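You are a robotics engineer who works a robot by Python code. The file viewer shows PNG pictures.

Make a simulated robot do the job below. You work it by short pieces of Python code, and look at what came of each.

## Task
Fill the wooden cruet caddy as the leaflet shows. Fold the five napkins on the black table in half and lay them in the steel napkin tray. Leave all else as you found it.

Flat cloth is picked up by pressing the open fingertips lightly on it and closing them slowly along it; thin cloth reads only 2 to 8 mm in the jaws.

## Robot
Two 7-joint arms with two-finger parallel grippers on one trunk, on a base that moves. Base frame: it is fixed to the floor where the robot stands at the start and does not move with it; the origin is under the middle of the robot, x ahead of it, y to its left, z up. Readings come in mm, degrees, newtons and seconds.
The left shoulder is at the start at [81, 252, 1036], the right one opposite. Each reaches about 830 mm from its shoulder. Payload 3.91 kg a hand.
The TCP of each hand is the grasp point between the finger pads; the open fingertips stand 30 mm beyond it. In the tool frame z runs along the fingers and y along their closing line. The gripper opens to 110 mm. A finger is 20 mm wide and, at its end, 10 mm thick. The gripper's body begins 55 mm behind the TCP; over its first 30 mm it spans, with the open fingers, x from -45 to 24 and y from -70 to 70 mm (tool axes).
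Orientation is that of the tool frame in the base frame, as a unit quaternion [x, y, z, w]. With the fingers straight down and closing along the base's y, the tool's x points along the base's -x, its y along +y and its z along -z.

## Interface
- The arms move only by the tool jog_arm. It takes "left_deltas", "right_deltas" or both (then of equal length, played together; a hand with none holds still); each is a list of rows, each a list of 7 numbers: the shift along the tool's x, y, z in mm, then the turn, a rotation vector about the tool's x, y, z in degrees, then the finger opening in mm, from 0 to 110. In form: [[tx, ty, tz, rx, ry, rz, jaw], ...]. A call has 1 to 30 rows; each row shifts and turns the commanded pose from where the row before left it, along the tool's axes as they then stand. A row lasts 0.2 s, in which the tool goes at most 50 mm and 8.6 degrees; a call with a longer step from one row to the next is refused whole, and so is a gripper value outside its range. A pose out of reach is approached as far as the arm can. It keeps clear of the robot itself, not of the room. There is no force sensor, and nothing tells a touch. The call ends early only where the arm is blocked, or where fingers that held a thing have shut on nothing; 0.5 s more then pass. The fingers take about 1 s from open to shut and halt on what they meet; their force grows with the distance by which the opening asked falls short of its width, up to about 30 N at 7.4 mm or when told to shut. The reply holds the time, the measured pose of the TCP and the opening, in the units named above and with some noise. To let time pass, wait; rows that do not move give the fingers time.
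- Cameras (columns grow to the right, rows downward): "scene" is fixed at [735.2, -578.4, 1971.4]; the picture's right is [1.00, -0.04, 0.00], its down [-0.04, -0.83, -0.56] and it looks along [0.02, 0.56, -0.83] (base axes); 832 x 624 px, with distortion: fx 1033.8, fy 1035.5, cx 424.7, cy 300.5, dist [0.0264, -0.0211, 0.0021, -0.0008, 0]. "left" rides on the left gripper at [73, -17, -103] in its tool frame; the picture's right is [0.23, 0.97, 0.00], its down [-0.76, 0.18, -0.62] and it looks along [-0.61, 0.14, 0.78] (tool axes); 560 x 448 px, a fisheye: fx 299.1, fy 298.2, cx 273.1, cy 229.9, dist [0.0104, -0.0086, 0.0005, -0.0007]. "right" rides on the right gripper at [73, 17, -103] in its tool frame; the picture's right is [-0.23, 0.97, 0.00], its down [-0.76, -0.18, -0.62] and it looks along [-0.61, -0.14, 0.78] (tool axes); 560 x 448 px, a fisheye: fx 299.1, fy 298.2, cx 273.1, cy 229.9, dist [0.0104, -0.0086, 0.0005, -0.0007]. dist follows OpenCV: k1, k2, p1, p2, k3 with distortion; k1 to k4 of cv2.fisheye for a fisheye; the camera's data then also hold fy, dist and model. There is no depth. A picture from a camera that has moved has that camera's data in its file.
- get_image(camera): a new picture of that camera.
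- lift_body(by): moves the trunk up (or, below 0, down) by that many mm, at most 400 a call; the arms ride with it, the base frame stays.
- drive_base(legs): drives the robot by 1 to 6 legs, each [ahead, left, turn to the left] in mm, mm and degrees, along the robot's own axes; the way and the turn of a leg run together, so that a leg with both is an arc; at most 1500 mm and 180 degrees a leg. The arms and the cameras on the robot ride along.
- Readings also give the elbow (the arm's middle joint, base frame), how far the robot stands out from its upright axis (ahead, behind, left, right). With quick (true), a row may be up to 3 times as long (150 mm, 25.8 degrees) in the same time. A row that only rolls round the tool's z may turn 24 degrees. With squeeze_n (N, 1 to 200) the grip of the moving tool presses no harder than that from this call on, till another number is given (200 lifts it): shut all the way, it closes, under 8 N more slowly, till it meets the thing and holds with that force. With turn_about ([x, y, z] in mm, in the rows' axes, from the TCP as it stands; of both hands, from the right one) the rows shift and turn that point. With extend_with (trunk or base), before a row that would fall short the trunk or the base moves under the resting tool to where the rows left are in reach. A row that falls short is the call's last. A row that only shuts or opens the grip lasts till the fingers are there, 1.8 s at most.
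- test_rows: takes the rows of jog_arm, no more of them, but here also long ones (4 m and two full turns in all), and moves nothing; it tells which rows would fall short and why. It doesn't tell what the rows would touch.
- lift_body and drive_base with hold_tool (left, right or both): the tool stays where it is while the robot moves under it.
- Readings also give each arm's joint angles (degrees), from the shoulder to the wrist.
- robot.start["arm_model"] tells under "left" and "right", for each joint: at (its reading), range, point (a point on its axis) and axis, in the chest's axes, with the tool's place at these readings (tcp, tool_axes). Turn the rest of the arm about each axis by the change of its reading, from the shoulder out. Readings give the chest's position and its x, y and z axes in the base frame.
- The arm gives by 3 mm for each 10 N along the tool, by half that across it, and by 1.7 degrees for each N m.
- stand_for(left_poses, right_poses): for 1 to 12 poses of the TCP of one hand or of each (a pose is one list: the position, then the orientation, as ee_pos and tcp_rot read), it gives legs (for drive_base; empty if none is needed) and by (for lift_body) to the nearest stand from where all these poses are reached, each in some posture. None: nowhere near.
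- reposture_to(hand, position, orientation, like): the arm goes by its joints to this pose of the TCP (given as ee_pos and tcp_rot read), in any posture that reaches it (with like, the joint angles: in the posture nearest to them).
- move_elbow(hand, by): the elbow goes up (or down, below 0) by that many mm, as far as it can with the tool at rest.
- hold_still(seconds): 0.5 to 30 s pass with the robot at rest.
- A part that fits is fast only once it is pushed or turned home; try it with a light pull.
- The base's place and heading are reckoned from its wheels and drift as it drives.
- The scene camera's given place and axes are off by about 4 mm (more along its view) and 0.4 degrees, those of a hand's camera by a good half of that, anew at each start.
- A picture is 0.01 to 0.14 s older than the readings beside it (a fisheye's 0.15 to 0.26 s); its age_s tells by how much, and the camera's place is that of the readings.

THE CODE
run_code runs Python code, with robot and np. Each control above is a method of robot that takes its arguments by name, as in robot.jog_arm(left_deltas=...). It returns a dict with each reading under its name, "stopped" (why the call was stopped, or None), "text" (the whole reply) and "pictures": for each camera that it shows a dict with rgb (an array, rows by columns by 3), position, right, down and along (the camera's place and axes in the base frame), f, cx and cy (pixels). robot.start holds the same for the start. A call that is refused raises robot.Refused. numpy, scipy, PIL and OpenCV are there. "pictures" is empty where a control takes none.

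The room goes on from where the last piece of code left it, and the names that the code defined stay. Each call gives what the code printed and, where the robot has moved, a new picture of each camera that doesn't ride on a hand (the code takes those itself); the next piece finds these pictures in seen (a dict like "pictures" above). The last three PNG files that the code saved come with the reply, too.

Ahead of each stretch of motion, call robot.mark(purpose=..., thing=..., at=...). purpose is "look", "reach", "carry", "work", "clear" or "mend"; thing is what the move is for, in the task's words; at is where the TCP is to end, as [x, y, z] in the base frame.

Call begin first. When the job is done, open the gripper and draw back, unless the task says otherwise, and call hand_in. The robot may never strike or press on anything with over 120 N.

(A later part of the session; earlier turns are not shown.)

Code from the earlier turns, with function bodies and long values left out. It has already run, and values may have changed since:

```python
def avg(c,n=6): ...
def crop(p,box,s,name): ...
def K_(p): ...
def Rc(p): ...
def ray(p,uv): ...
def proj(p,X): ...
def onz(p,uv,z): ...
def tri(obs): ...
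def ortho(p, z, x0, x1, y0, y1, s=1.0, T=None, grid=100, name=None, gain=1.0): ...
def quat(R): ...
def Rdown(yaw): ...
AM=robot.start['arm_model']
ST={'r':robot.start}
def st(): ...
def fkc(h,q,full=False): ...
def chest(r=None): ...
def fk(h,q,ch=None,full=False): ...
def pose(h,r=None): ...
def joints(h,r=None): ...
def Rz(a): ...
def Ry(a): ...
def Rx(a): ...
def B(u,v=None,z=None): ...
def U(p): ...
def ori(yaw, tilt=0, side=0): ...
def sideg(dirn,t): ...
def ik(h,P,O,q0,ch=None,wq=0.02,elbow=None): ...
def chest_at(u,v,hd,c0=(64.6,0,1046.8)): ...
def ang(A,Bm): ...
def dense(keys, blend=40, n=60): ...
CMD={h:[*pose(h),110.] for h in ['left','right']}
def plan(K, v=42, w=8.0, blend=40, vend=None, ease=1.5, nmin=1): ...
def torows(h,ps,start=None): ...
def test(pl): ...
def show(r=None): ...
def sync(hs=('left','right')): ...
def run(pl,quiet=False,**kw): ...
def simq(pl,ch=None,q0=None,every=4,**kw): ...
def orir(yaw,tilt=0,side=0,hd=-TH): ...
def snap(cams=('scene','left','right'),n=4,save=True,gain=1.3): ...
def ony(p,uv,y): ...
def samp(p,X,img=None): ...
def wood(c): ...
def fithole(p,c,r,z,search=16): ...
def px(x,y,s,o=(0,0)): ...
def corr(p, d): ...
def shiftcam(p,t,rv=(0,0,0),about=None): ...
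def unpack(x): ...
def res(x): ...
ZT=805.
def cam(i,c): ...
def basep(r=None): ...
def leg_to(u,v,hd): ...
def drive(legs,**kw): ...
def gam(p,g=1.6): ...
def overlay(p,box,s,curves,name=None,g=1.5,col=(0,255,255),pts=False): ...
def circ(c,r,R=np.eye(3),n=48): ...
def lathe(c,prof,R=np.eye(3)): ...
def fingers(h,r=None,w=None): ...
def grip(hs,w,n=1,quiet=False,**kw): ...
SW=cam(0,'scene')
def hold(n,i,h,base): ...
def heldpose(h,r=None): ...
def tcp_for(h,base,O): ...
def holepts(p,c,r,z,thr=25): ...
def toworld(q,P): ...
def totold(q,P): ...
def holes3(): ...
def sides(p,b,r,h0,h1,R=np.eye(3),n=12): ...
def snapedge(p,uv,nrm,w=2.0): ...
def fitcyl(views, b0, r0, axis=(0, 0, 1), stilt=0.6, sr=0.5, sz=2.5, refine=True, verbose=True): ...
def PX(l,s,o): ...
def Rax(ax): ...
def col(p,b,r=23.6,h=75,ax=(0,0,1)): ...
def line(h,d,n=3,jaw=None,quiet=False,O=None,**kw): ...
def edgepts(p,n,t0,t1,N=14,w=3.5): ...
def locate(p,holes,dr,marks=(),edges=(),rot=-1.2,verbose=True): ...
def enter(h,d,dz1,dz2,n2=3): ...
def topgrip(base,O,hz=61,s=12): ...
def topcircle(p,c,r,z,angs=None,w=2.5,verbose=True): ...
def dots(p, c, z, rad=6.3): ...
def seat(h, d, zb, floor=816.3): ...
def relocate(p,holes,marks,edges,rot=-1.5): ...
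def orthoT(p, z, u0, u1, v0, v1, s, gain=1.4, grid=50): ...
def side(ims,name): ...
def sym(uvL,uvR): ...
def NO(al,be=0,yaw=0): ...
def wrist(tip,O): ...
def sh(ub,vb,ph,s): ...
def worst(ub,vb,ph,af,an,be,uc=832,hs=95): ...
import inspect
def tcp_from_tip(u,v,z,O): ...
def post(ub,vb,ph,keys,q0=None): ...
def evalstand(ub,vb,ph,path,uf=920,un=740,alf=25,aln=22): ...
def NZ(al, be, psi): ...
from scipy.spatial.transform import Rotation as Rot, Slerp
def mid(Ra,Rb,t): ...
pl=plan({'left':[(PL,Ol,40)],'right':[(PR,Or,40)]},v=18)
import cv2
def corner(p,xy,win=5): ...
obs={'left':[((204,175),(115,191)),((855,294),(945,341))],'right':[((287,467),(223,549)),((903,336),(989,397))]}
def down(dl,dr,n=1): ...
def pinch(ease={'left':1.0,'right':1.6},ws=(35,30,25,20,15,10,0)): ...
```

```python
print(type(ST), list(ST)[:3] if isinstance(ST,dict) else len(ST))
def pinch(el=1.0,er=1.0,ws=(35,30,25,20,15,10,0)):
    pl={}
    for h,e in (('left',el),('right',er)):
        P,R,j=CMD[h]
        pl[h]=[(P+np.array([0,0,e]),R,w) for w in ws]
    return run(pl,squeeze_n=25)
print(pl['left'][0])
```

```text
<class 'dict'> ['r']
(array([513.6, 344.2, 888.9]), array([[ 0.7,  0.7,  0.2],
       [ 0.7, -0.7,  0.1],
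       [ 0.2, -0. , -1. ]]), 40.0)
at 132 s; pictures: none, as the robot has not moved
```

```python
robot.mark(purpose='work',thing='blue napkin',at=[float(x) for x in CMD['left'][0]])
pinch(1.0,1.7)
snap()
```

```text
left uvz [ 608.5 -117.4  835.5] err [-0.2 -1.6  2.7] 0.55 w 1.8 q [ 130.   20. -103.   76.  -93.   76.   66.] elb [ 415.  148. 1063.]
right uvz [ 421.  -110.5  836. ] err [ 0.3 -1.2  2.5] 0.06 w 1.8 q [ 126.    1.  -94.   96. -100.   85.   87.] elb [ 320. -410. 1045.]
t 134.6 base uv [ -43.3 -102.3] -10.9 chest [97.0, -71.6, 1046.2] out [710.0, 320.0, 410.0, 310.0] stopped None
snap 39
at 135 s; pictures: scene, left.png, right.png
```

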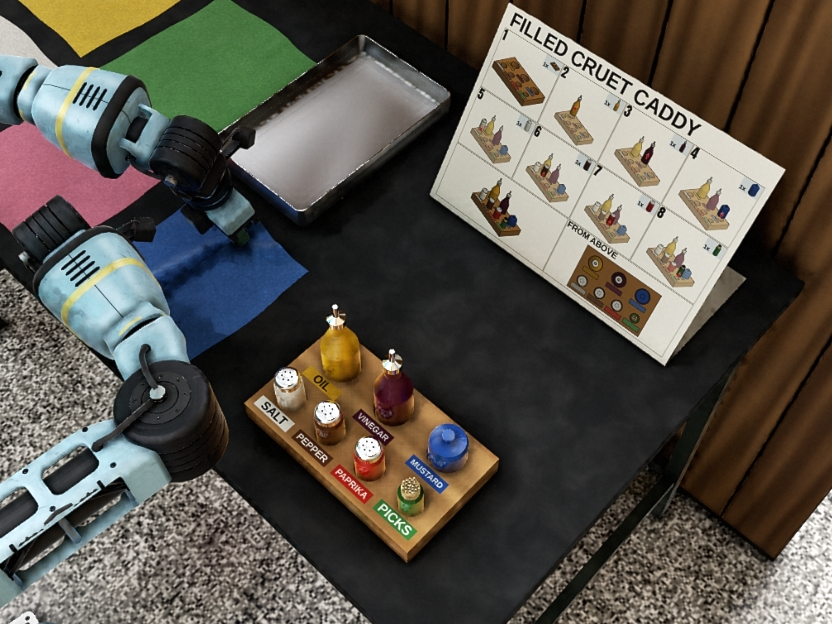

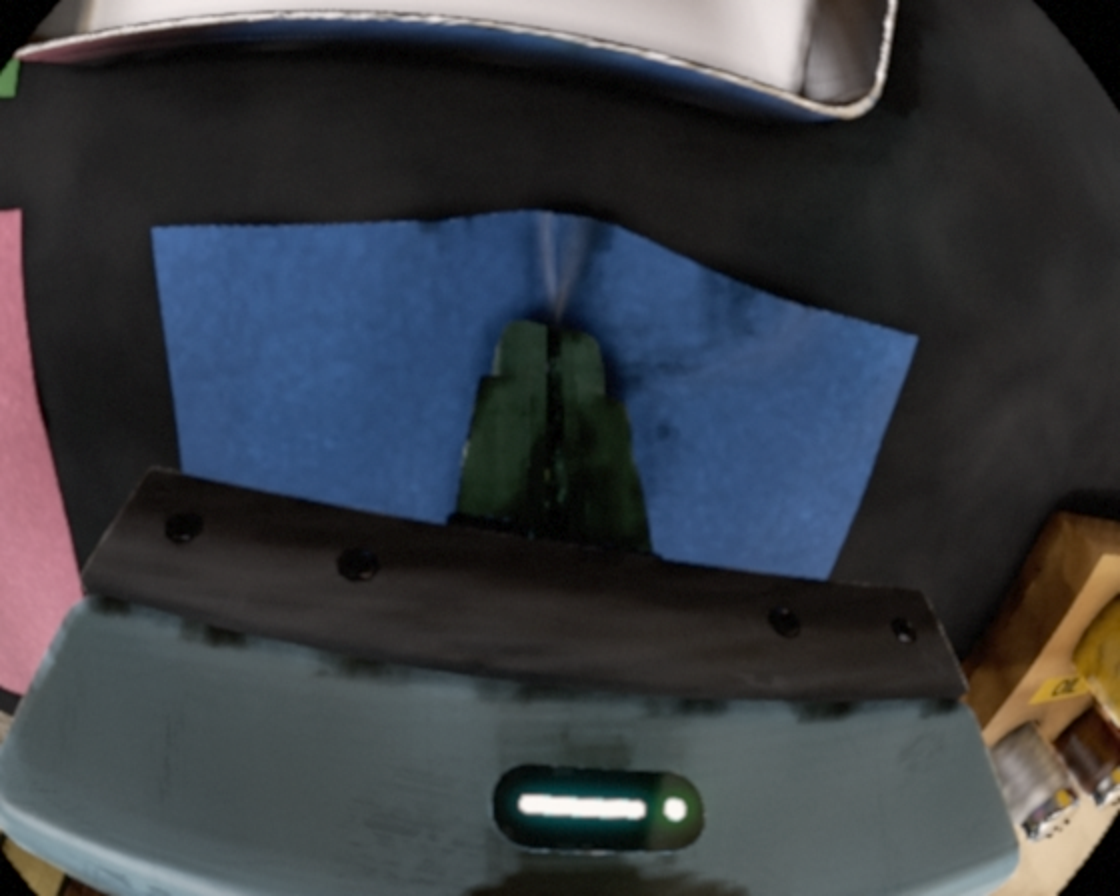

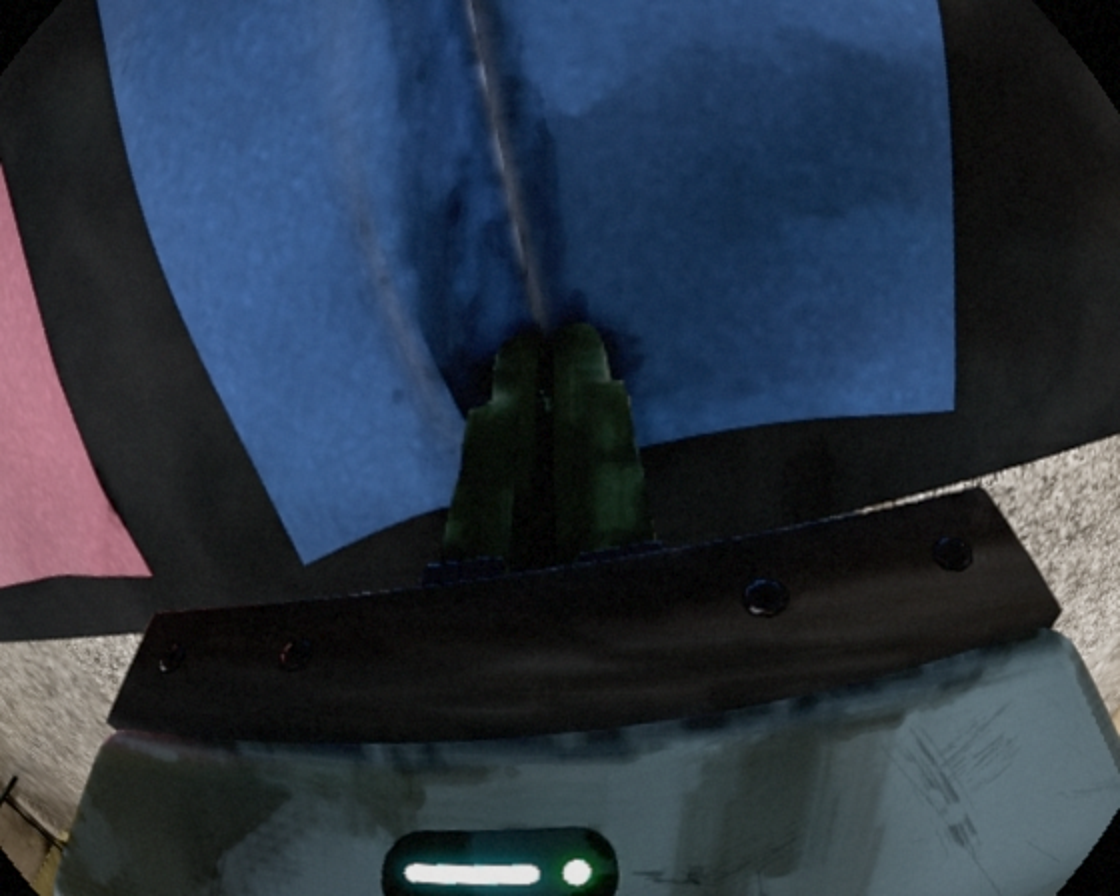

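```python
ims=[orthoT(cam(i,c),ZT,340,680,-280,50,1.4) for i,c in ((38,'left'),(39,'left'),(38,'right'),(39,'right'))]
side(ims,'o.png')
```

```text
at 135 s; pictures: o.png
```

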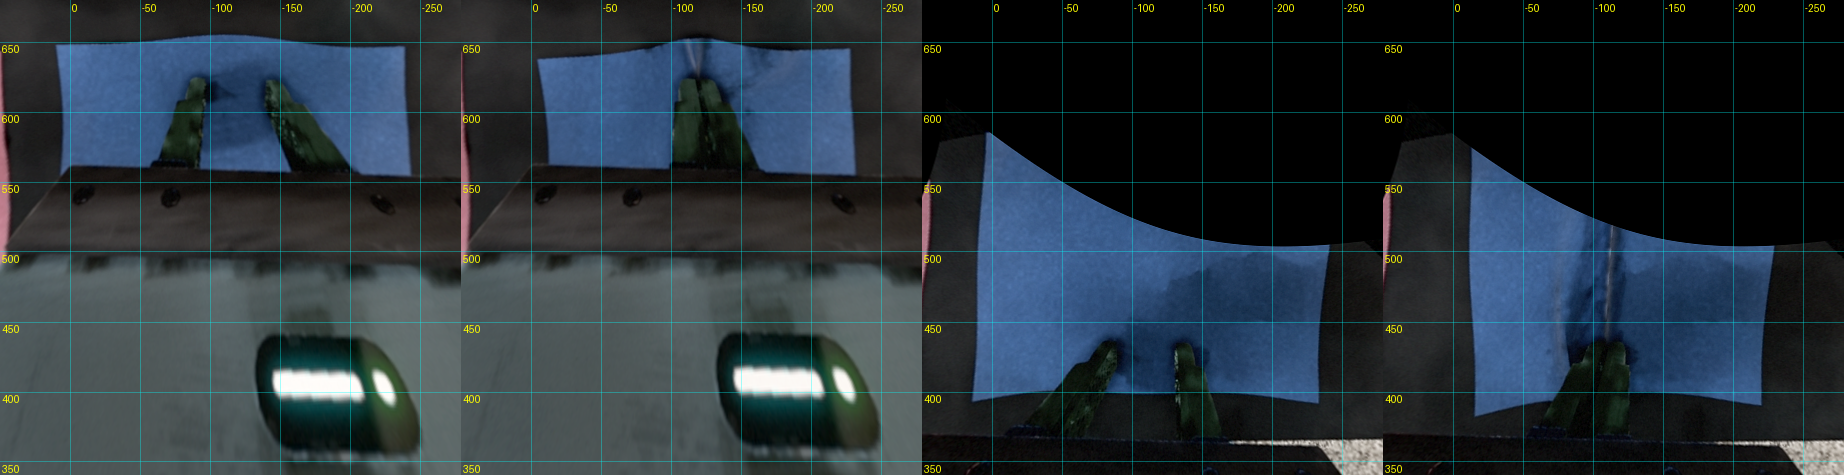

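```python
def key2(uc,vc,h,al,be,psi,sep,jaw=0,dz=(0,0),blend=None):
    O=NZ(al,be,psi); d=np.array([np.cos(np.radians(psi)),np.sin(np.radians(psi))])*sep/2
    ex=() if blend is None else (blend,)
    return {'left':(tcp_from_tip(uc+d[0],vc+d[1],ZT+h+dz[0],O),O,jaw)+ex,'right':(tcp_from_tip(uc-d[0],vc-d[1],ZT+h+dz[1],O),O,jaw)+ex}
def keys2(L): return {h:[k[h] for k in L] for h in ('left','right')}
K=keys2([key2(521,-112.7,125,14,0,-2,187),key2(575,-10,180,22,28,0.5,186)])
pl=plan(K,v=26,blend=45)
print(test(pl))
```

```text
11 rows: every row is in reach
True
at 135 s; pictures: scene
```

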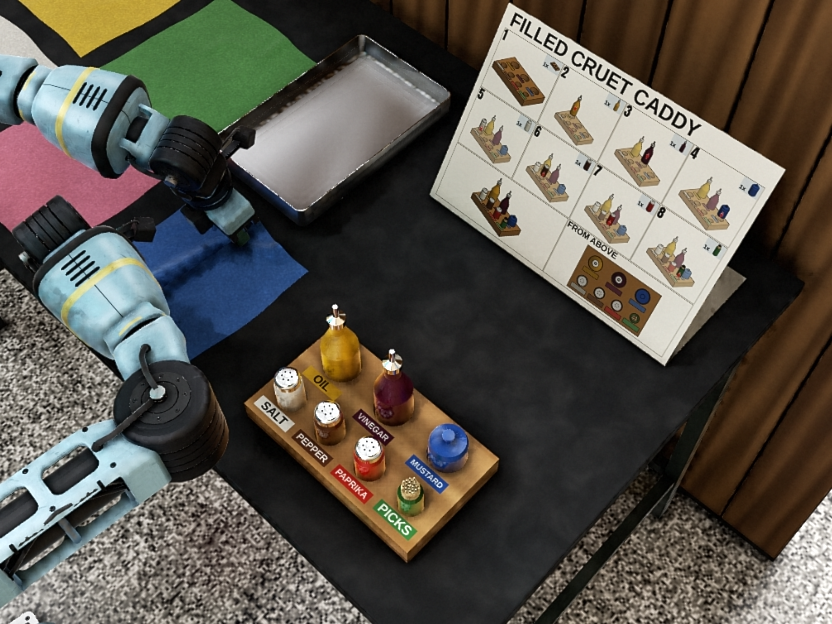

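```python
robot.mark(purpose='work',thing='blue napkin',at=[float(x) for x in K['left'][-1][0]])
run(pl)
snap()
```

```text
left uvz [ 656.2  -23.5 1010.1] err [-0.7 -1.2  0.5] 0.34 w 1.8 q [ 147.   16. -109.   66.  -98.   98.   49.] elb [ 393.  134. 1158.]
right uvz [ 471.   -25.4 1010.8] err [ 0.1 -1.5  1.2] 0.33 w 1.8 q [ 132.   -1.  -77.   87. -100.   72.   85.] elb [ 316. -396. 1093.]
t 137.4 base uv [ -43.3 -102.3] -10.9 chest [97.3, -71.3, 1047.5] out [730.0, 320.0, 400.0, 310.0] stopped None
snap 40
at 138 s; pictures: scene, left.png, right.png
```

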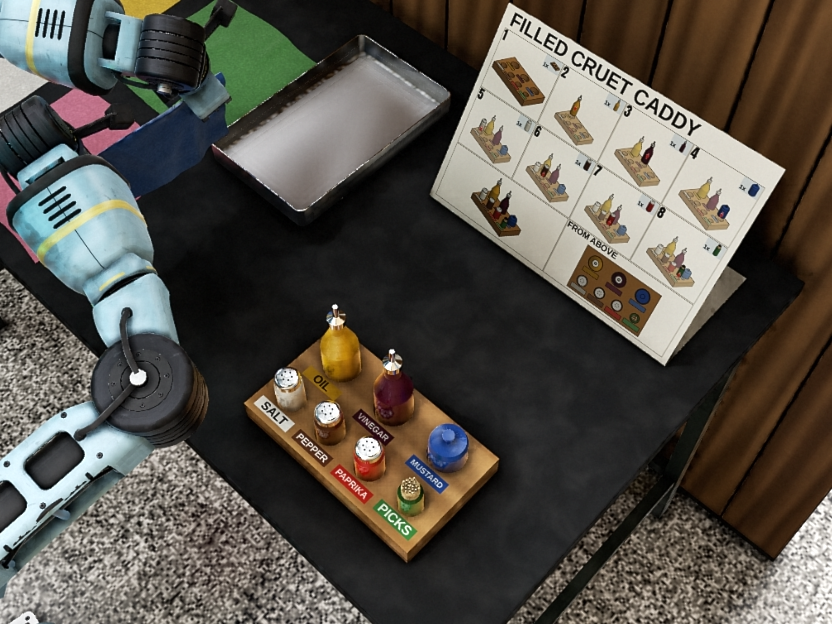

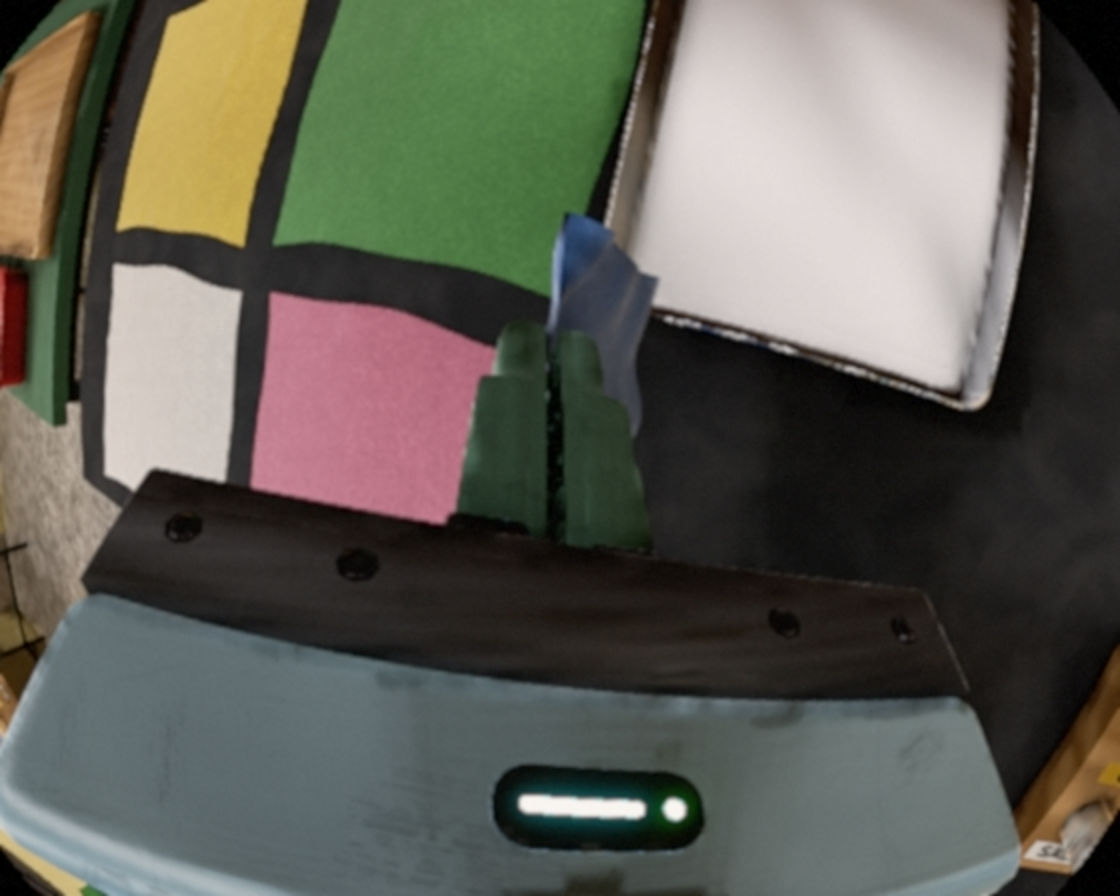

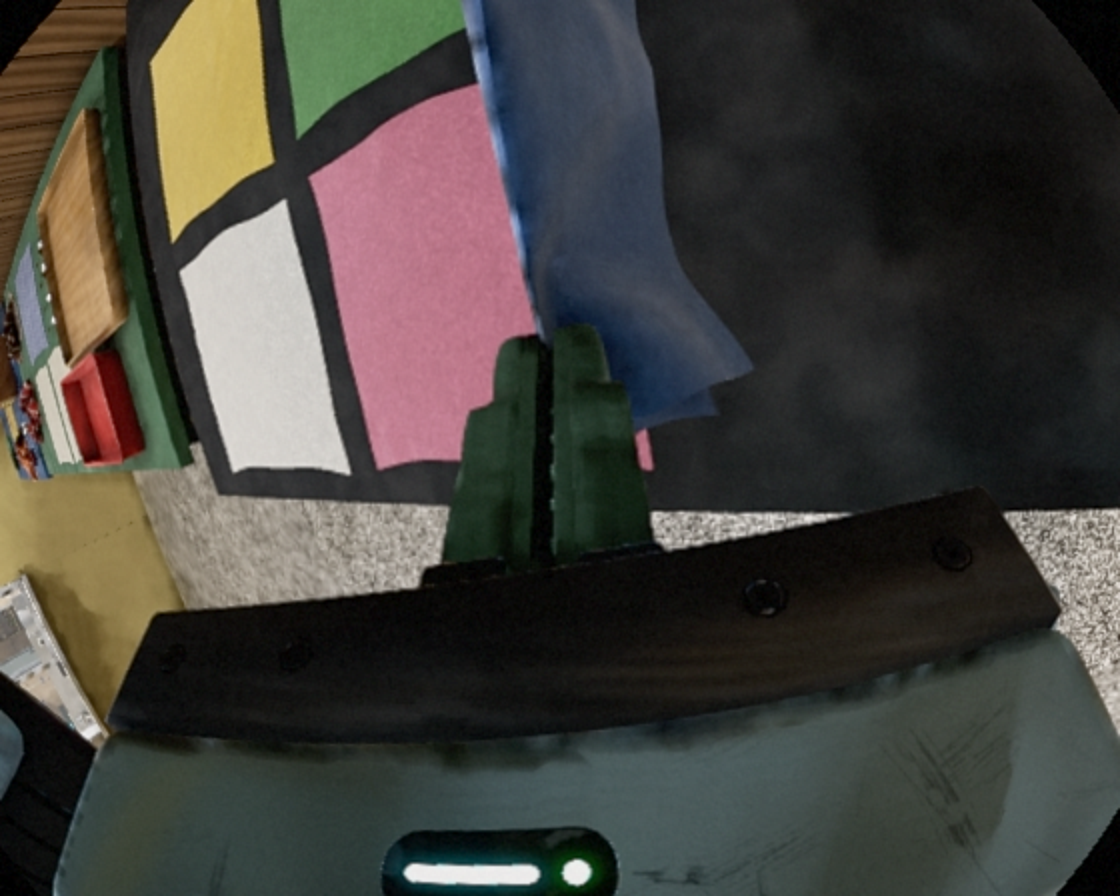

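```python
from PIL import Image
def zoom(i,c,box,s=4,g=0.7):
    a=cam(i,c)['rgb'].astype(np.float32)
    a=255*(np.clip(a/255,0,1))**g
    im=Image.fromarray(a.astype(np.uint8)).crop(box)
    return im.resize((im.width*s,im.height*s),Image.LANCZOS)
side([zoom(40,'scene',(80,50,260,220),4),zoom(40,'left',(230,80,370,250),4),zoom(40,'right',(220,0,400,230),3)],'z.png')
side([orthoT(cam(40,'left'),840,640,1040,-230,60,1.5),orthoT(cam(40,'scene'),840,640,1040,-230,60,1.5)],'o.png')
```

```text
at 138 s; pictures: z.png, o.png
```

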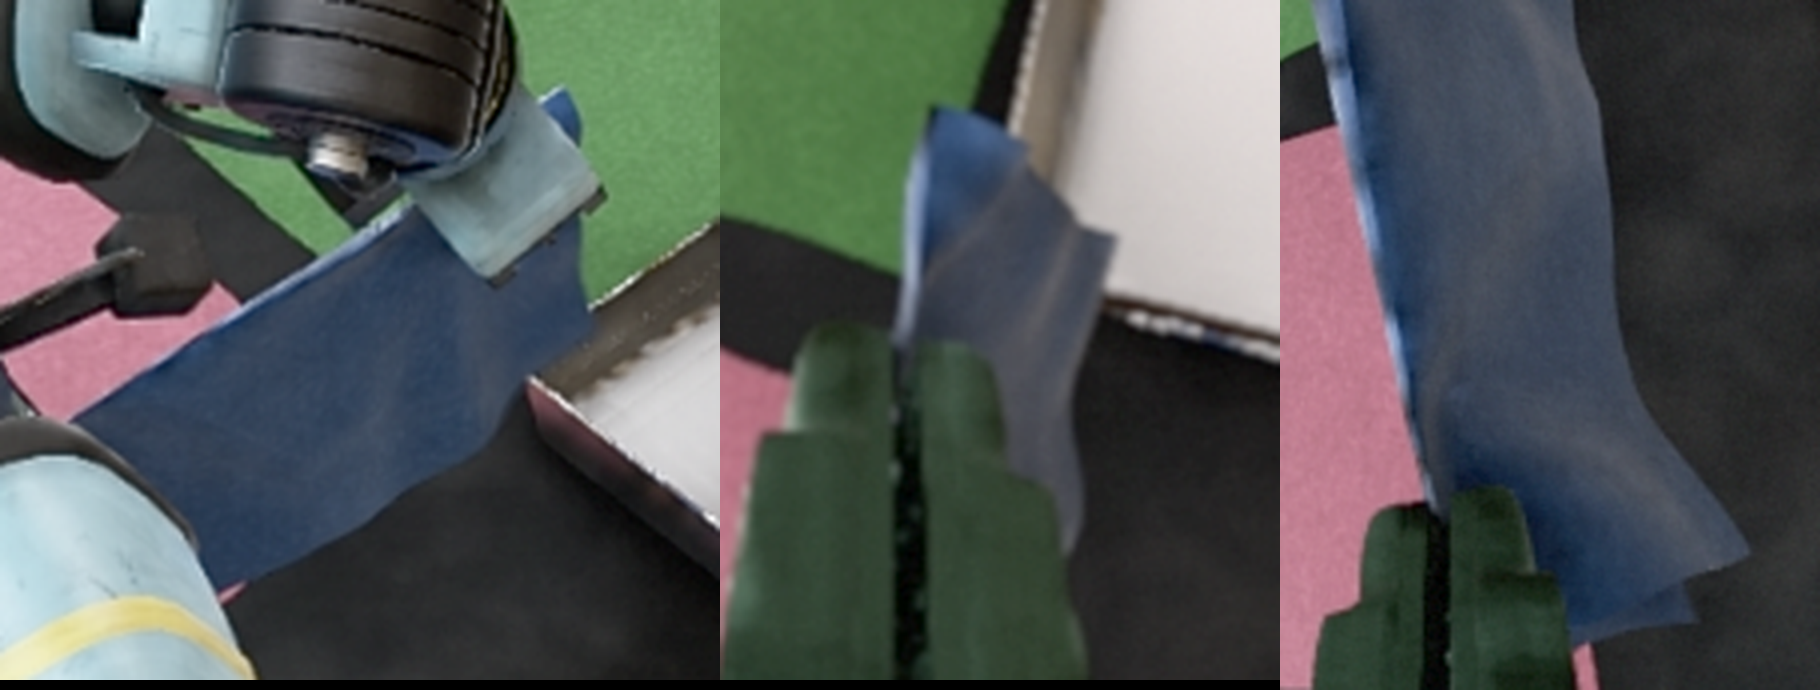

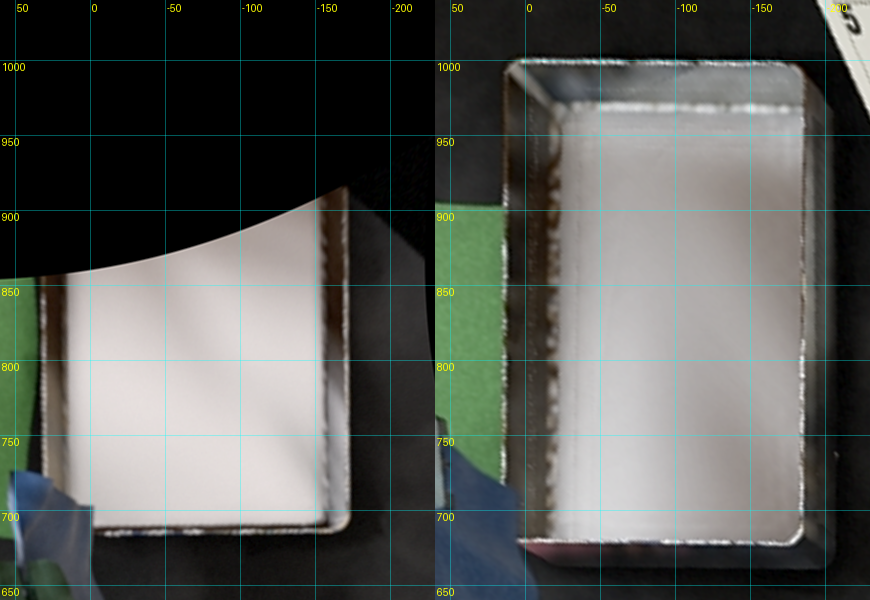

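```python
from scipy.optimize import least_squares
def ik_elb(h,P,O,q0,ch,ze):
    rg=np.array(AM[h]['range'])
    def f(q):
        p,R,pts,ax=fk(h,q,ch,True)
        return np.r_[p-P,Rot.from_matrix(R.T@O).as_rotvec()*300,pts[3][2]-ze]
    s=least_squares(f,np.clip(q0,rg[:,0]+.01,rg[:,1]-.01),bounds=(rg[:,0],rg[:,1]))
    return s.x,np.linalg.norm(s.fun)
def segdist(a,b,p):
    t=np.clip((p-a)@(b-a)/((b-a)@(b-a)),0,1); return np.linalg.norm(a+t*(b-a)-p)
def simlay(base,L,ze=None,off=(7,15),n=4,hands=('left','right'),start=None):
    ch=chest_at(*base)
    tops=[B(543.6+off[0],-403+off[1],975),B(542.5+off[0],-493+off[1],975)]
    for h in hands:
        q=joints(h) if start is None else start[h]
        P0,O0=fk(h,q,ch)
        if h=='right' and ze is not None:
            q,e=ik_elb(h,P0,O0,q,ch,ze); print('raised',np.round(q),round(e,1))
        for k in L:
            P1,O1=k[h][:2]
            for t in np.linspace(0,1,n+1)[1:]:
                q,e=ik(h,P0+(P1-P0)*t,mid(O0,O1,t),q,ch)
            F=fk(h,q,ch,True); pts=F[2]
            cl=min(min(segdist(pts[1],pts[3],t),segdist(pts[3],pts[5],t)) for t in tops)
            print(h,'q',np.round(q),'e %.1f'%e,'wd %.0f'%np.linalg.norm(P1-O1[:,2]*190-pts[1]),'elb',np.round(U(pts[3])),'axis-to-spout %.0f'%cl)
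            P0,O0=P1,O1
L=[key2(840,35,140,24,32,0.5,186),key2(840,-40,100,24,30,0.5,186),key2(840,-122,20,24,20,0.5,186)]
simlay((187,-86,-11.3),L)
simlay((187,-86,-11.3),L,ze=1175,hands=('right',))
```

```text
left q [ 143.   17. -113.   63. -104.   93.   47.] e 0.0 wd 577 elb [ 635.  154. 1134.] axis-to-spout 454
left q [ 138.    6. -112.   52. -103.   92.   49.] e 0.0 wd 602 elb [ 638.   88. 1104.] axis-to-spout 398
left q [ 128.   -5. -110.   37. -103.   82.   51.] e 0.0 wd 626 elb [ 628.   27. 1049.] axis-to-spout 350
right q [ 127.   -5.  -80.   81. -105.   64.   84.] e 0.0 wd 526 elb [ 550. -357. 1061.] axis-to-spout 91
right q [ 124.    7.  -82.   92. -106.   63.   82.] e 0.0 wd 489 elb [ 543. -425. 1038.] axis-to-spout 68
right q [ 120.   15.  -90.   97. -111.   64.   78.] e 0.0 wd 468 elb [ 527. -472. 1016.] axis-to-spout 43
raised [149.  -0. -96.  87. -82.  54.  86.] 0.0
right q [143.  -5. -99.  81. -87.  47.  86.] e 0.0 wd 526 elb [ 534. -354. 1142.] axis-to-spout 167
right q [ 142.    6. -104.   92.  -91.   44.   86.] e 0.0 wd 489 elb [ 530. -418. 1132.] axis-to-spout 148
right q [ 139.   12. -112.   97.  -98.   45.   85.] e 0.0 wd 468 elb [ 525. -452. 1114.] axis-to-spout 109
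at 138 s; pictures: none, as the robot has not moved
```

```python
L=[key2(838,35,140,25,32,0.5,186),key2(838,-40,100,25,30,0.5,186),key2(838,-122,20,25,20,0.5,186)]
simlay((188,-106,-12),L,ze=1190)
robot.mark(purpose='carry',thing='blue napkin',at=[float(x) for x in L[-1]['left'][0]])
r=robot.move_elbow(hand='right',by=95); ST['r']=r; show()
```

```text
left q [ 145.   22. -114.   70. -105.   93.   48.] e 0.0 wd 560 elb [ 636.  160. 1139.] axis-to-spout 451
left q [ 139.   12. -113.   60. -104.   91.   52.] e 0.0 wd 584 elb [ 644.   97. 1112.] axis-to-spout 394
left q [ 130.    3. -110.   49. -104.   82.   57.] e 0.0 wd 607 elb [ 643.   44. 1060.] axis-to-spout 350
raised [ 152.   -1. -100.   87.  -78.   51.   85.] 0.0
right q [ 147.   -9. -103.   78.  -83.   43.   87.] e 0.0 wd 535 elb [ 526. -350. 1157.] axis-to-spout 182
right q [ 146.    1. -108.   90.  -89.   40.   89.] e 0.0 wd 495 elb [ 525. -412. 1153.] axis-to-spout 165
right q [ 144.    6. -118.   96.  -97.   39.   89.] e 0.0 wd 473 elb [ 525. -443. 1138.] axis-to-spout 124
left uvz [ 656.3  -24.  1009.6] err [-0.6 -1.7  0. ] 0.41 w 1.8 q [ 147.   16. -109.   66.  -98.   98.   49.] elb [ 393.  134. 1159.]
right uvz [ 471.   -25.7 1010.1] err [ 0.1 -1.7  0.5] 0.35 w 1.8 q [151.  -0. -98.  87. -79.  52.  85.] elb [ 286. -396. 1185.]
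t 139.5 base uv [ -43.3 -102.3] -10.9 chest [97.2, -71.4, 1048.5] out [730.0, 320.0, 400.0, 310.0] stopped None
at 140 s; pictures: scene
```

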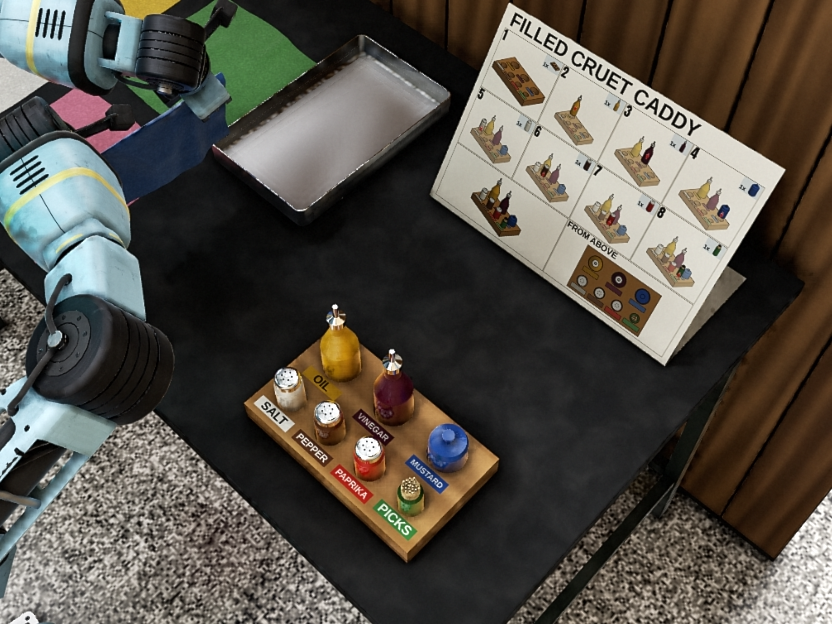

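```python
leg=leg_to(186,-106,-12); print(leg)
drive([leg])
snap()
side([orthoT(cam(-1,'left'),842,640,1040,-230,110,1.5),orthoT(cam(-1,'right'),842,640,1040,-230,110,1.5)],'o.png')
```

```text
[225.5, 41.9, -1.1]
left uvz [ 889.9  -39.4 1009.3] err [0. 0. 0.] 0.0 w 1.8 q [ 147.   16. -109.   66.  -98.   98.   49.] elb [ 629.  122. 1159.]
right uvz [ 704.7  -38.6 1009.9] err [0. 0. 0.] 0.0 w 1.8 q [151.  -0. -98.  87. -79.  52.  85.] elb [ 513. -405. 1185.]
t 141.7 base uv [ 184.7 -110.7] -12.0 chest [264.9, 88.8, 1048.4] out [730.0, 320.0, 400.0, 310.0] stopped None
snap 41
at 142 s; pictures: scene, left.png, right.png, o.png
```

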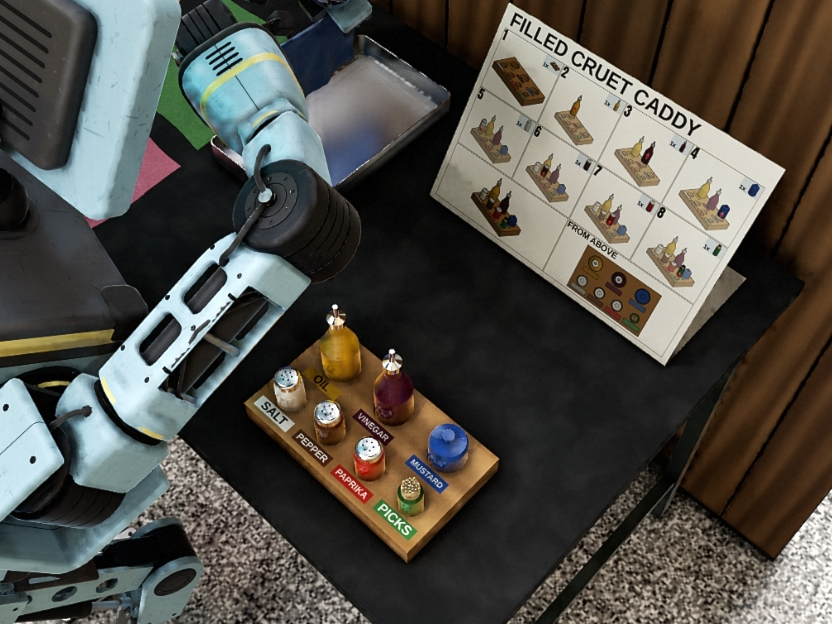

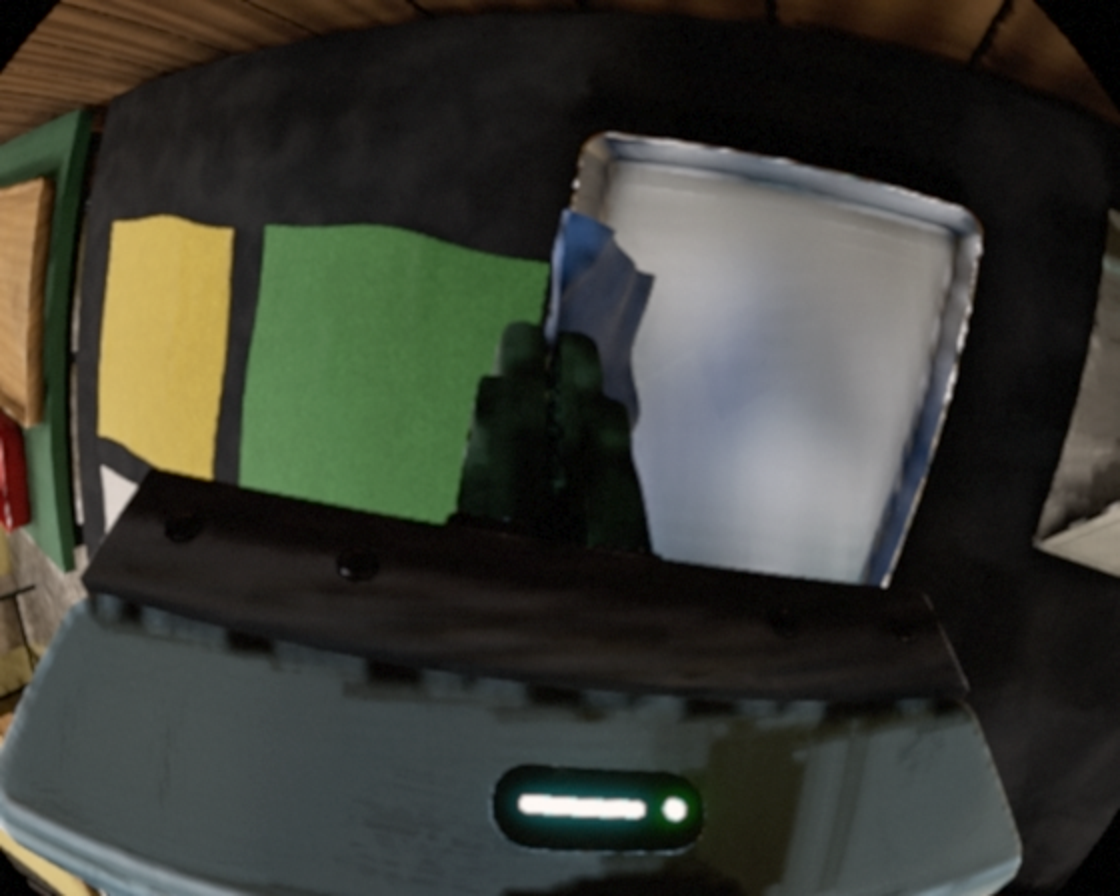

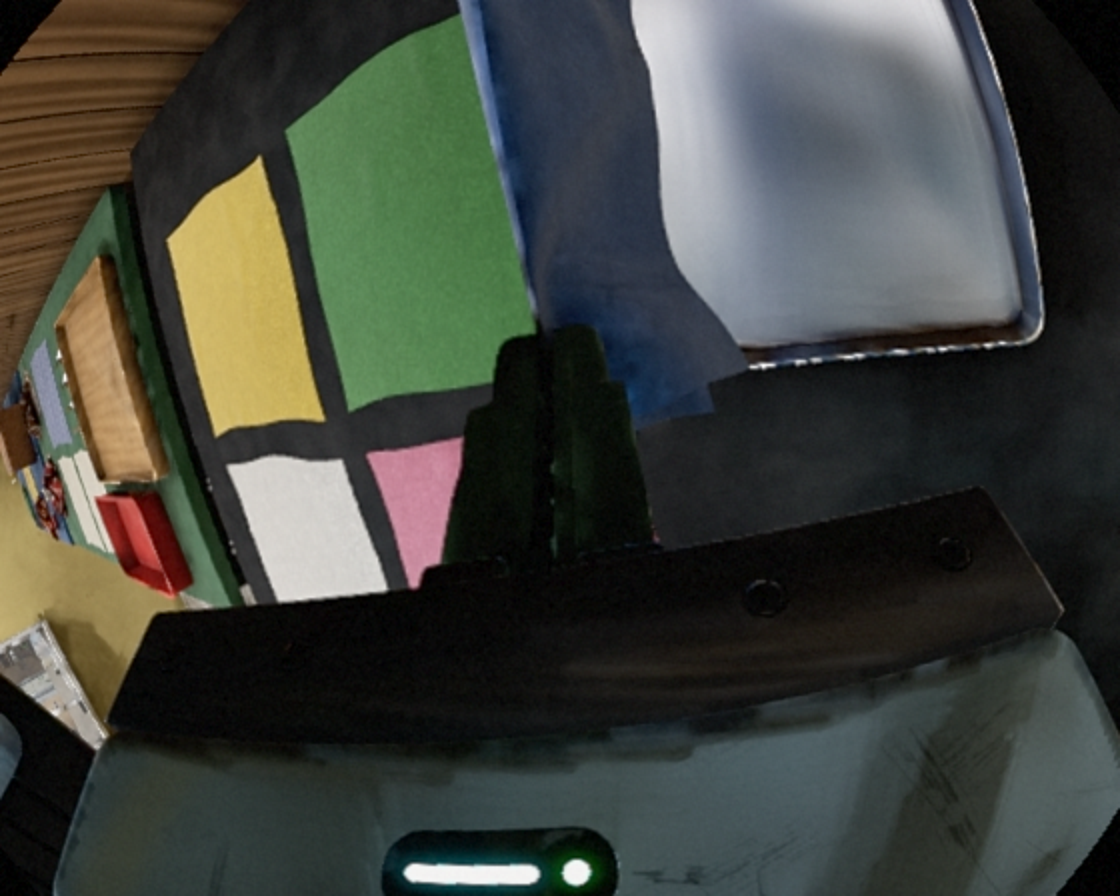

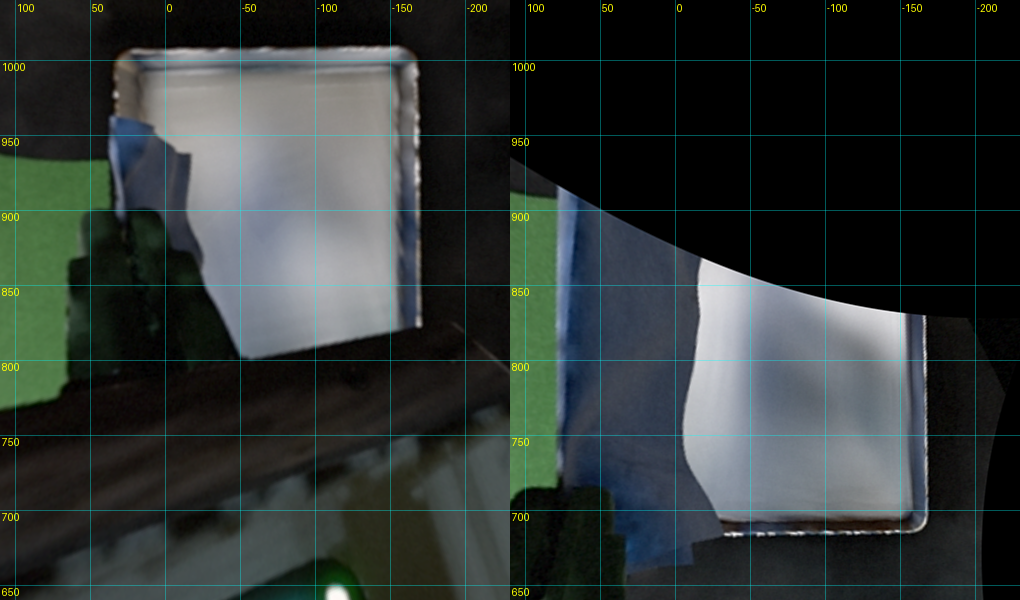

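```python
lt=U(onz(SW,np.array([510.,3.]),1060)); lb=U(onz(SW,np.array([430.,194.]),805)); print(lt,lb)
lt=np.ravel(lt); lb=np.ravel(lb)
def bodypts():
    pts=[]
    for z in (-55,-70,-85,-110):
        for x in (-47,-10,24):
            for y in np.linspace(-75,75,7): pts.append((x,y,z))
    for z in (-130,-160,-190,-220):
        for a in np.radians(np.arange(0,360,30)): pts.append((58*np.cos(a),58*np.sin(a),z))
    for x in (55,100):
        for y in (-42,42):
            for z in (-85,-125): pts.append((x,y,z))
    return np.array(pts,float)
BP=bodypts()
def clear(pl,off,tray):
    a=B(lb[0]+off[0],lb[1]+off[1],lb[2]); b=B(lt[0]+off[0],lt[1]+off[1],lt[2])
    u0,u1,v0,v1=tray
    rim=np.array([B(u,v,843) for u in np.linspace(u0,u1,33) for v in (v0,v1)]+[B(u,v,843) for u in (u0,u1) for v in np.linspace(v0,v1,21)])
    for h in pl:
        dl=1e9;dr=1e9;zm=1e9
        for P,R,j in pl[h]:
            W=P+BP@R.T
            dl=min(dl,min(segdist(a,b,w) for w in W)); zm=min(zm,W[:,2].min())
            T=(rim-P)@R
            d=np.maximum(np.maximum(np.array([-47,-75,-150])-T,T-np.array([24,75,-55])),0)
            dr=min(dr,np.linalg.norm(d,axis=1).min())
            w=j/2+17
            d=np.maximum(np.maximum(np.array([-11,-w,-55])-T,T-np.array([11,w,30])),0)
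            dr=min(dr,np.linalg.norm(d,axis=1).min())
        print(h,'leaflet %.0f rim %.0f lowest body %.0f'%(dl,dr,zm))
uc=836; ps=0.6; sep=185
L=[key2(uc-4,22,138,24,31,ps,sep,blend=25),key2(uc,-42,84,24,30,ps,sep,blend=30),key2(uc,-84,55,24,27,ps,sep,blend=25),key2(uc,-108,32,24,24,ps,sep,blend=15),key2(uc,-122,15,24,22,ps,sep)]
pl=plan(keys2(L),v=20,blend=25)
print(test(pl)); clear(pl,(7,17),(684,1007,-168,33))
simlay((184.7,-110.7,-12),L,off=(7,17))
for P,R,j in pl['left']: print(np.round(U(P+R[:,2]*30)-[0,0,ZT]),end=' ')
```

```text
[[1003.  -274.7 1060. ]] [[ 848.6 -275.3  805. ]]
14 rows: every row is in reach
True
left leaflet 25 rim 18 lowest body 846
right leaflet 133 rim 16 lowest body 846
left q [ 144.   22. -113.   69. -104.   93.   49.] e 0.0 wd 563 elb [ 633.  150. 1138.] axis-to-spout 440
left q [ 138.   12. -113.   59. -104.   91.   52.] e 0.0 wd 586 elb [ 643.   91. 1104.] axis-to-spout 388
left q [ 134.    6. -112.   53. -104.   88.   53.] e 0.0 wd 600 elb [ 642.   57. 1082.] axis-to-spout 363
left q [ 131.    3. -111.   49. -104.   85.   54.] e 0.0 wd 608 elb [ 640.   41. 1067.] axis-to-spout 351
left q [ 129.    2. -111.   46. -104.   83.   55.] e 0.0 wd 612 elb [ 638.   31. 1056.] axis-to-spout 344
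right q [ 146.   -8. -101.   79.  -84.   46.   86.] e 0.0 wd 533 elb [ 525. -363. 1151.] axis-to-spout 175
right q [ 143.    1. -107.   89.  -90.   41.   88.] e 0.0 wd 500 elb [ 528. -416. 1135.] axis-to-spout 147
right q [ 142.    5. -111.   93.  -93.   40.   87.] e 0.0 wd 485 elb [ 525. -442. 1130.] axis-to-spout 130
right q [ 141.    7. -113.   94.  -95.   40.   87.] e 0.0 wd 479 elb [ 524. -451. 1125.] axis-to-spout 118
right q [ 141.    7. -115.   95.  -97.   40.   87.] e 0.0 wd 477 elb [ 525. -455. 1121.] axis-to-spout 109
[903. -22. 176.] [909.  -9. 165.] [916.   5. 153.] [923.  14. 138.] [926.   4. 122.] [927. -11. 109.] [928. -26.  97.] [928. -42.  84.] [928. -58.  72.] [928. -74.  61.] [928. -90.  48.] [ 928. -105.   34.] [ 928. -117.   20.] [ 928. -121.   15.]
at 142 s; pictures: scene
```

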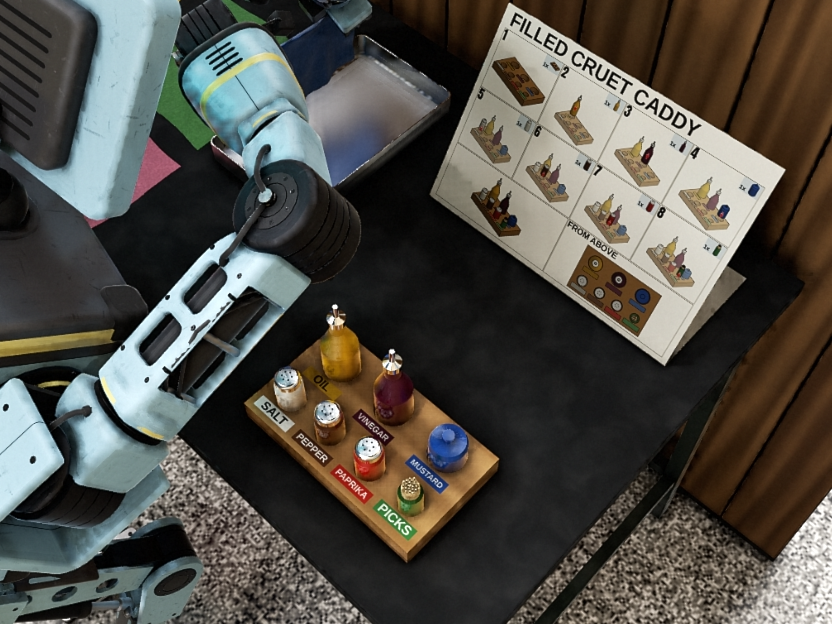

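```python
L=[key2(uc-2,27,121,24,31,ps,sep,blend=18),key2(uc,-42,84,24,30,ps,sep,blend=30),key2(uc,-72,64,24,28,ps,sep)]
pl=plan(keys2(L),v=20,blend=25)
for P,R,j in pl['left']: print(np.round(U(P+R[:,2]*30)-[0,0,ZT]),end=' ')
print()
robot.mark(purpose='carry',thing='blue napkin',at=[float(x) for x in key2(uc,-122,15,24,22,ps,sep)['left'][0]])
run(pl); snap()
```

```text
[903. -22. 175.] [909. -10. 162.] [915.   2. 148.] [921.  15. 135.] [926.  19. 118.] [927.   2. 107.] [928. -15.  98.] [928. -33.  88.] [928. -50.  78.] [928. -65.  68.] [928. -71.  64.] 
left uvz [916.1 -84.3 893.5] err [-0.4 -0.2  0.3] 0.24 w 1.8 q [ 134.    8. -111.   55. -105.   89.   53.] elb [ 645.   69. 1089.]
right uvz [731.5 -85.8 893.4] err [0.  0.1 0.2] 0.09 w 1.8 q [ 142.    4. -110.   92.  -93.   40.   88.] elb [ 529. -437. 1133.]
t 144.8 base uv [ 185.1 -110.7] -12.0 chest [264.3, 88.6, 1049.4] out [760.0, 320.0, 350.0, 320.0] stopped None
snap 42
at 145 s; pictures: scene, left.png, right.png
```

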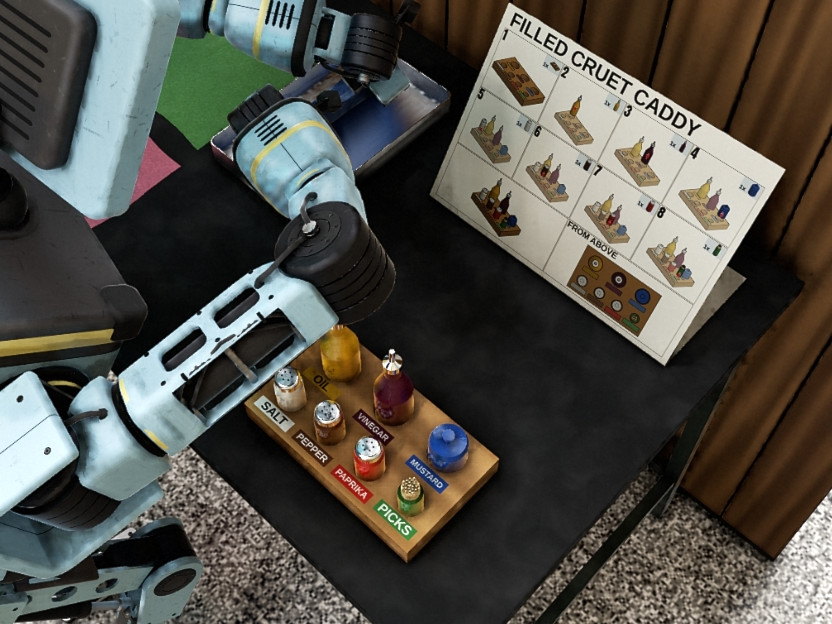

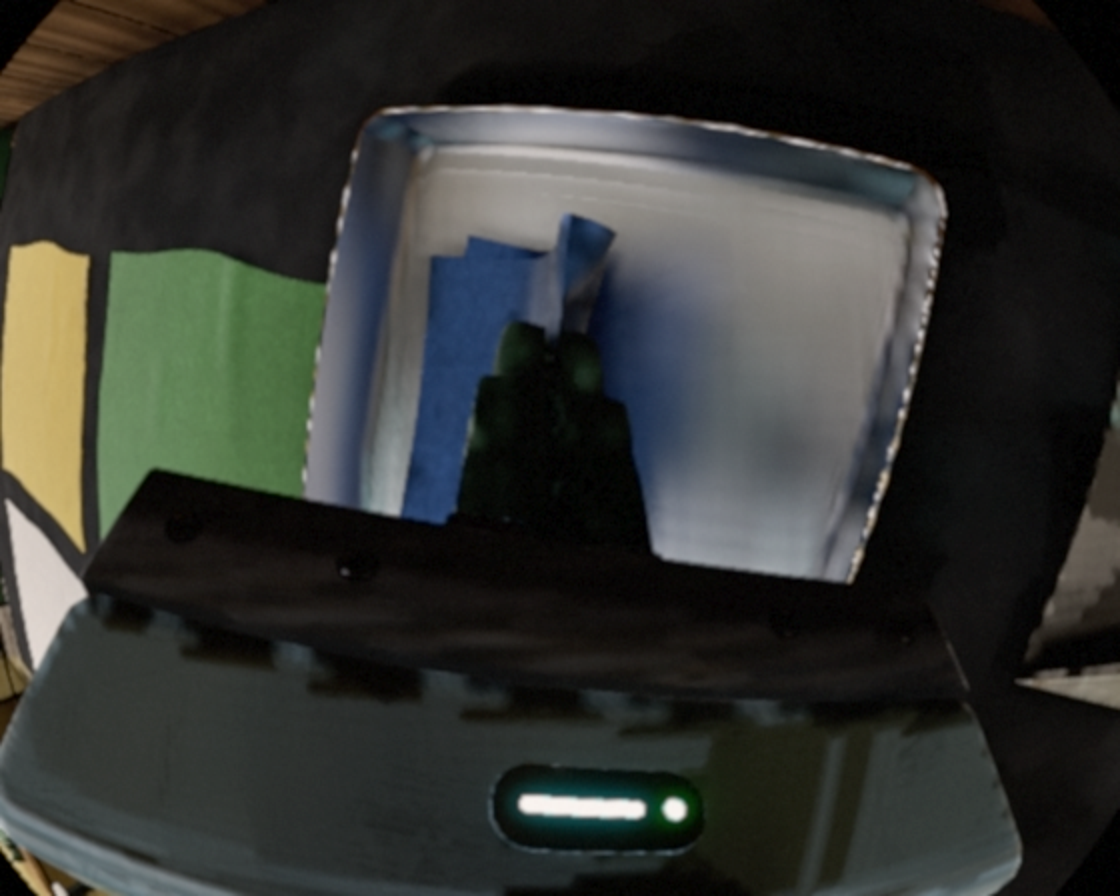

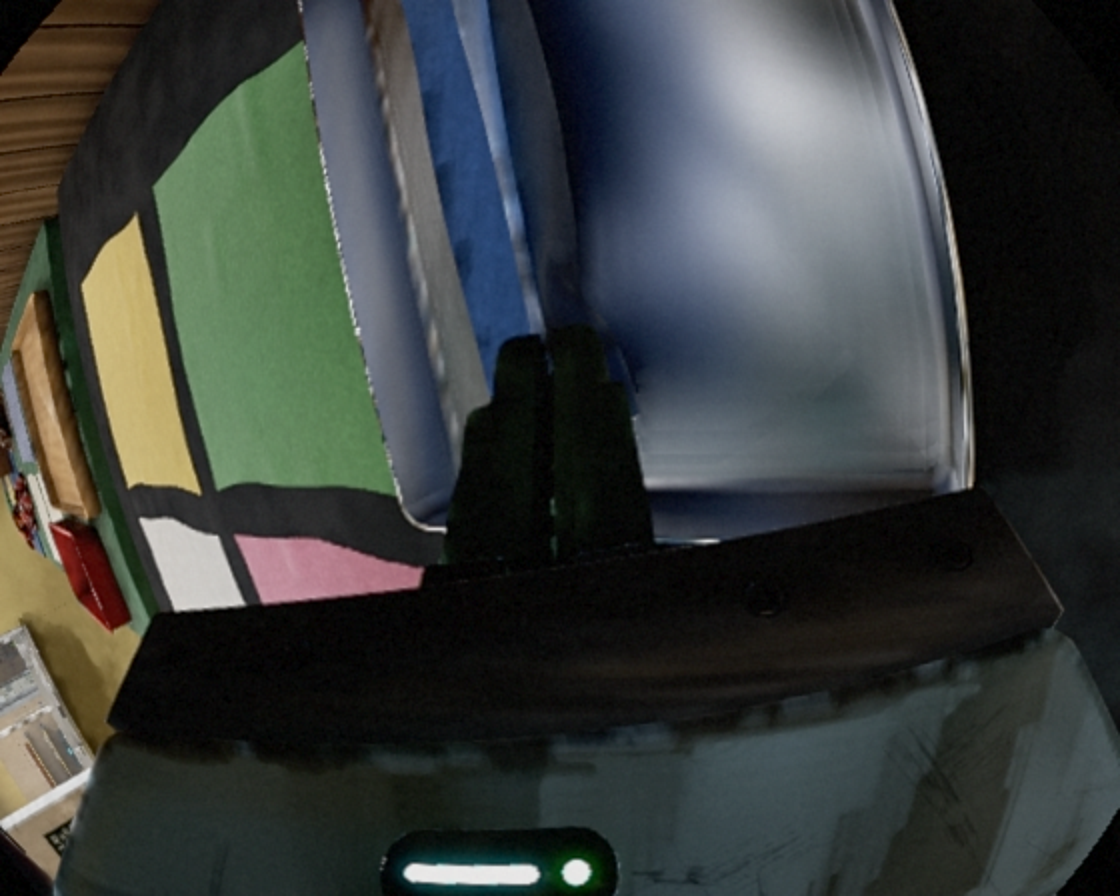

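```python
side([orthoT(cam(-1,'left'),808,660,1020,-190,60,2.2,gain=2.0),orthoT(cam(-1,'right'),808,660,1020,-190,60,2.2,gain=2.0)],'o.png')
side([zoom(42,'left',(190,80,350,270),4,0.6),zoom(42,'right',(180,0,360,260),3,0.6)],'z.png')
```

```text
at 145 s; pictures: o.png, z.png
```

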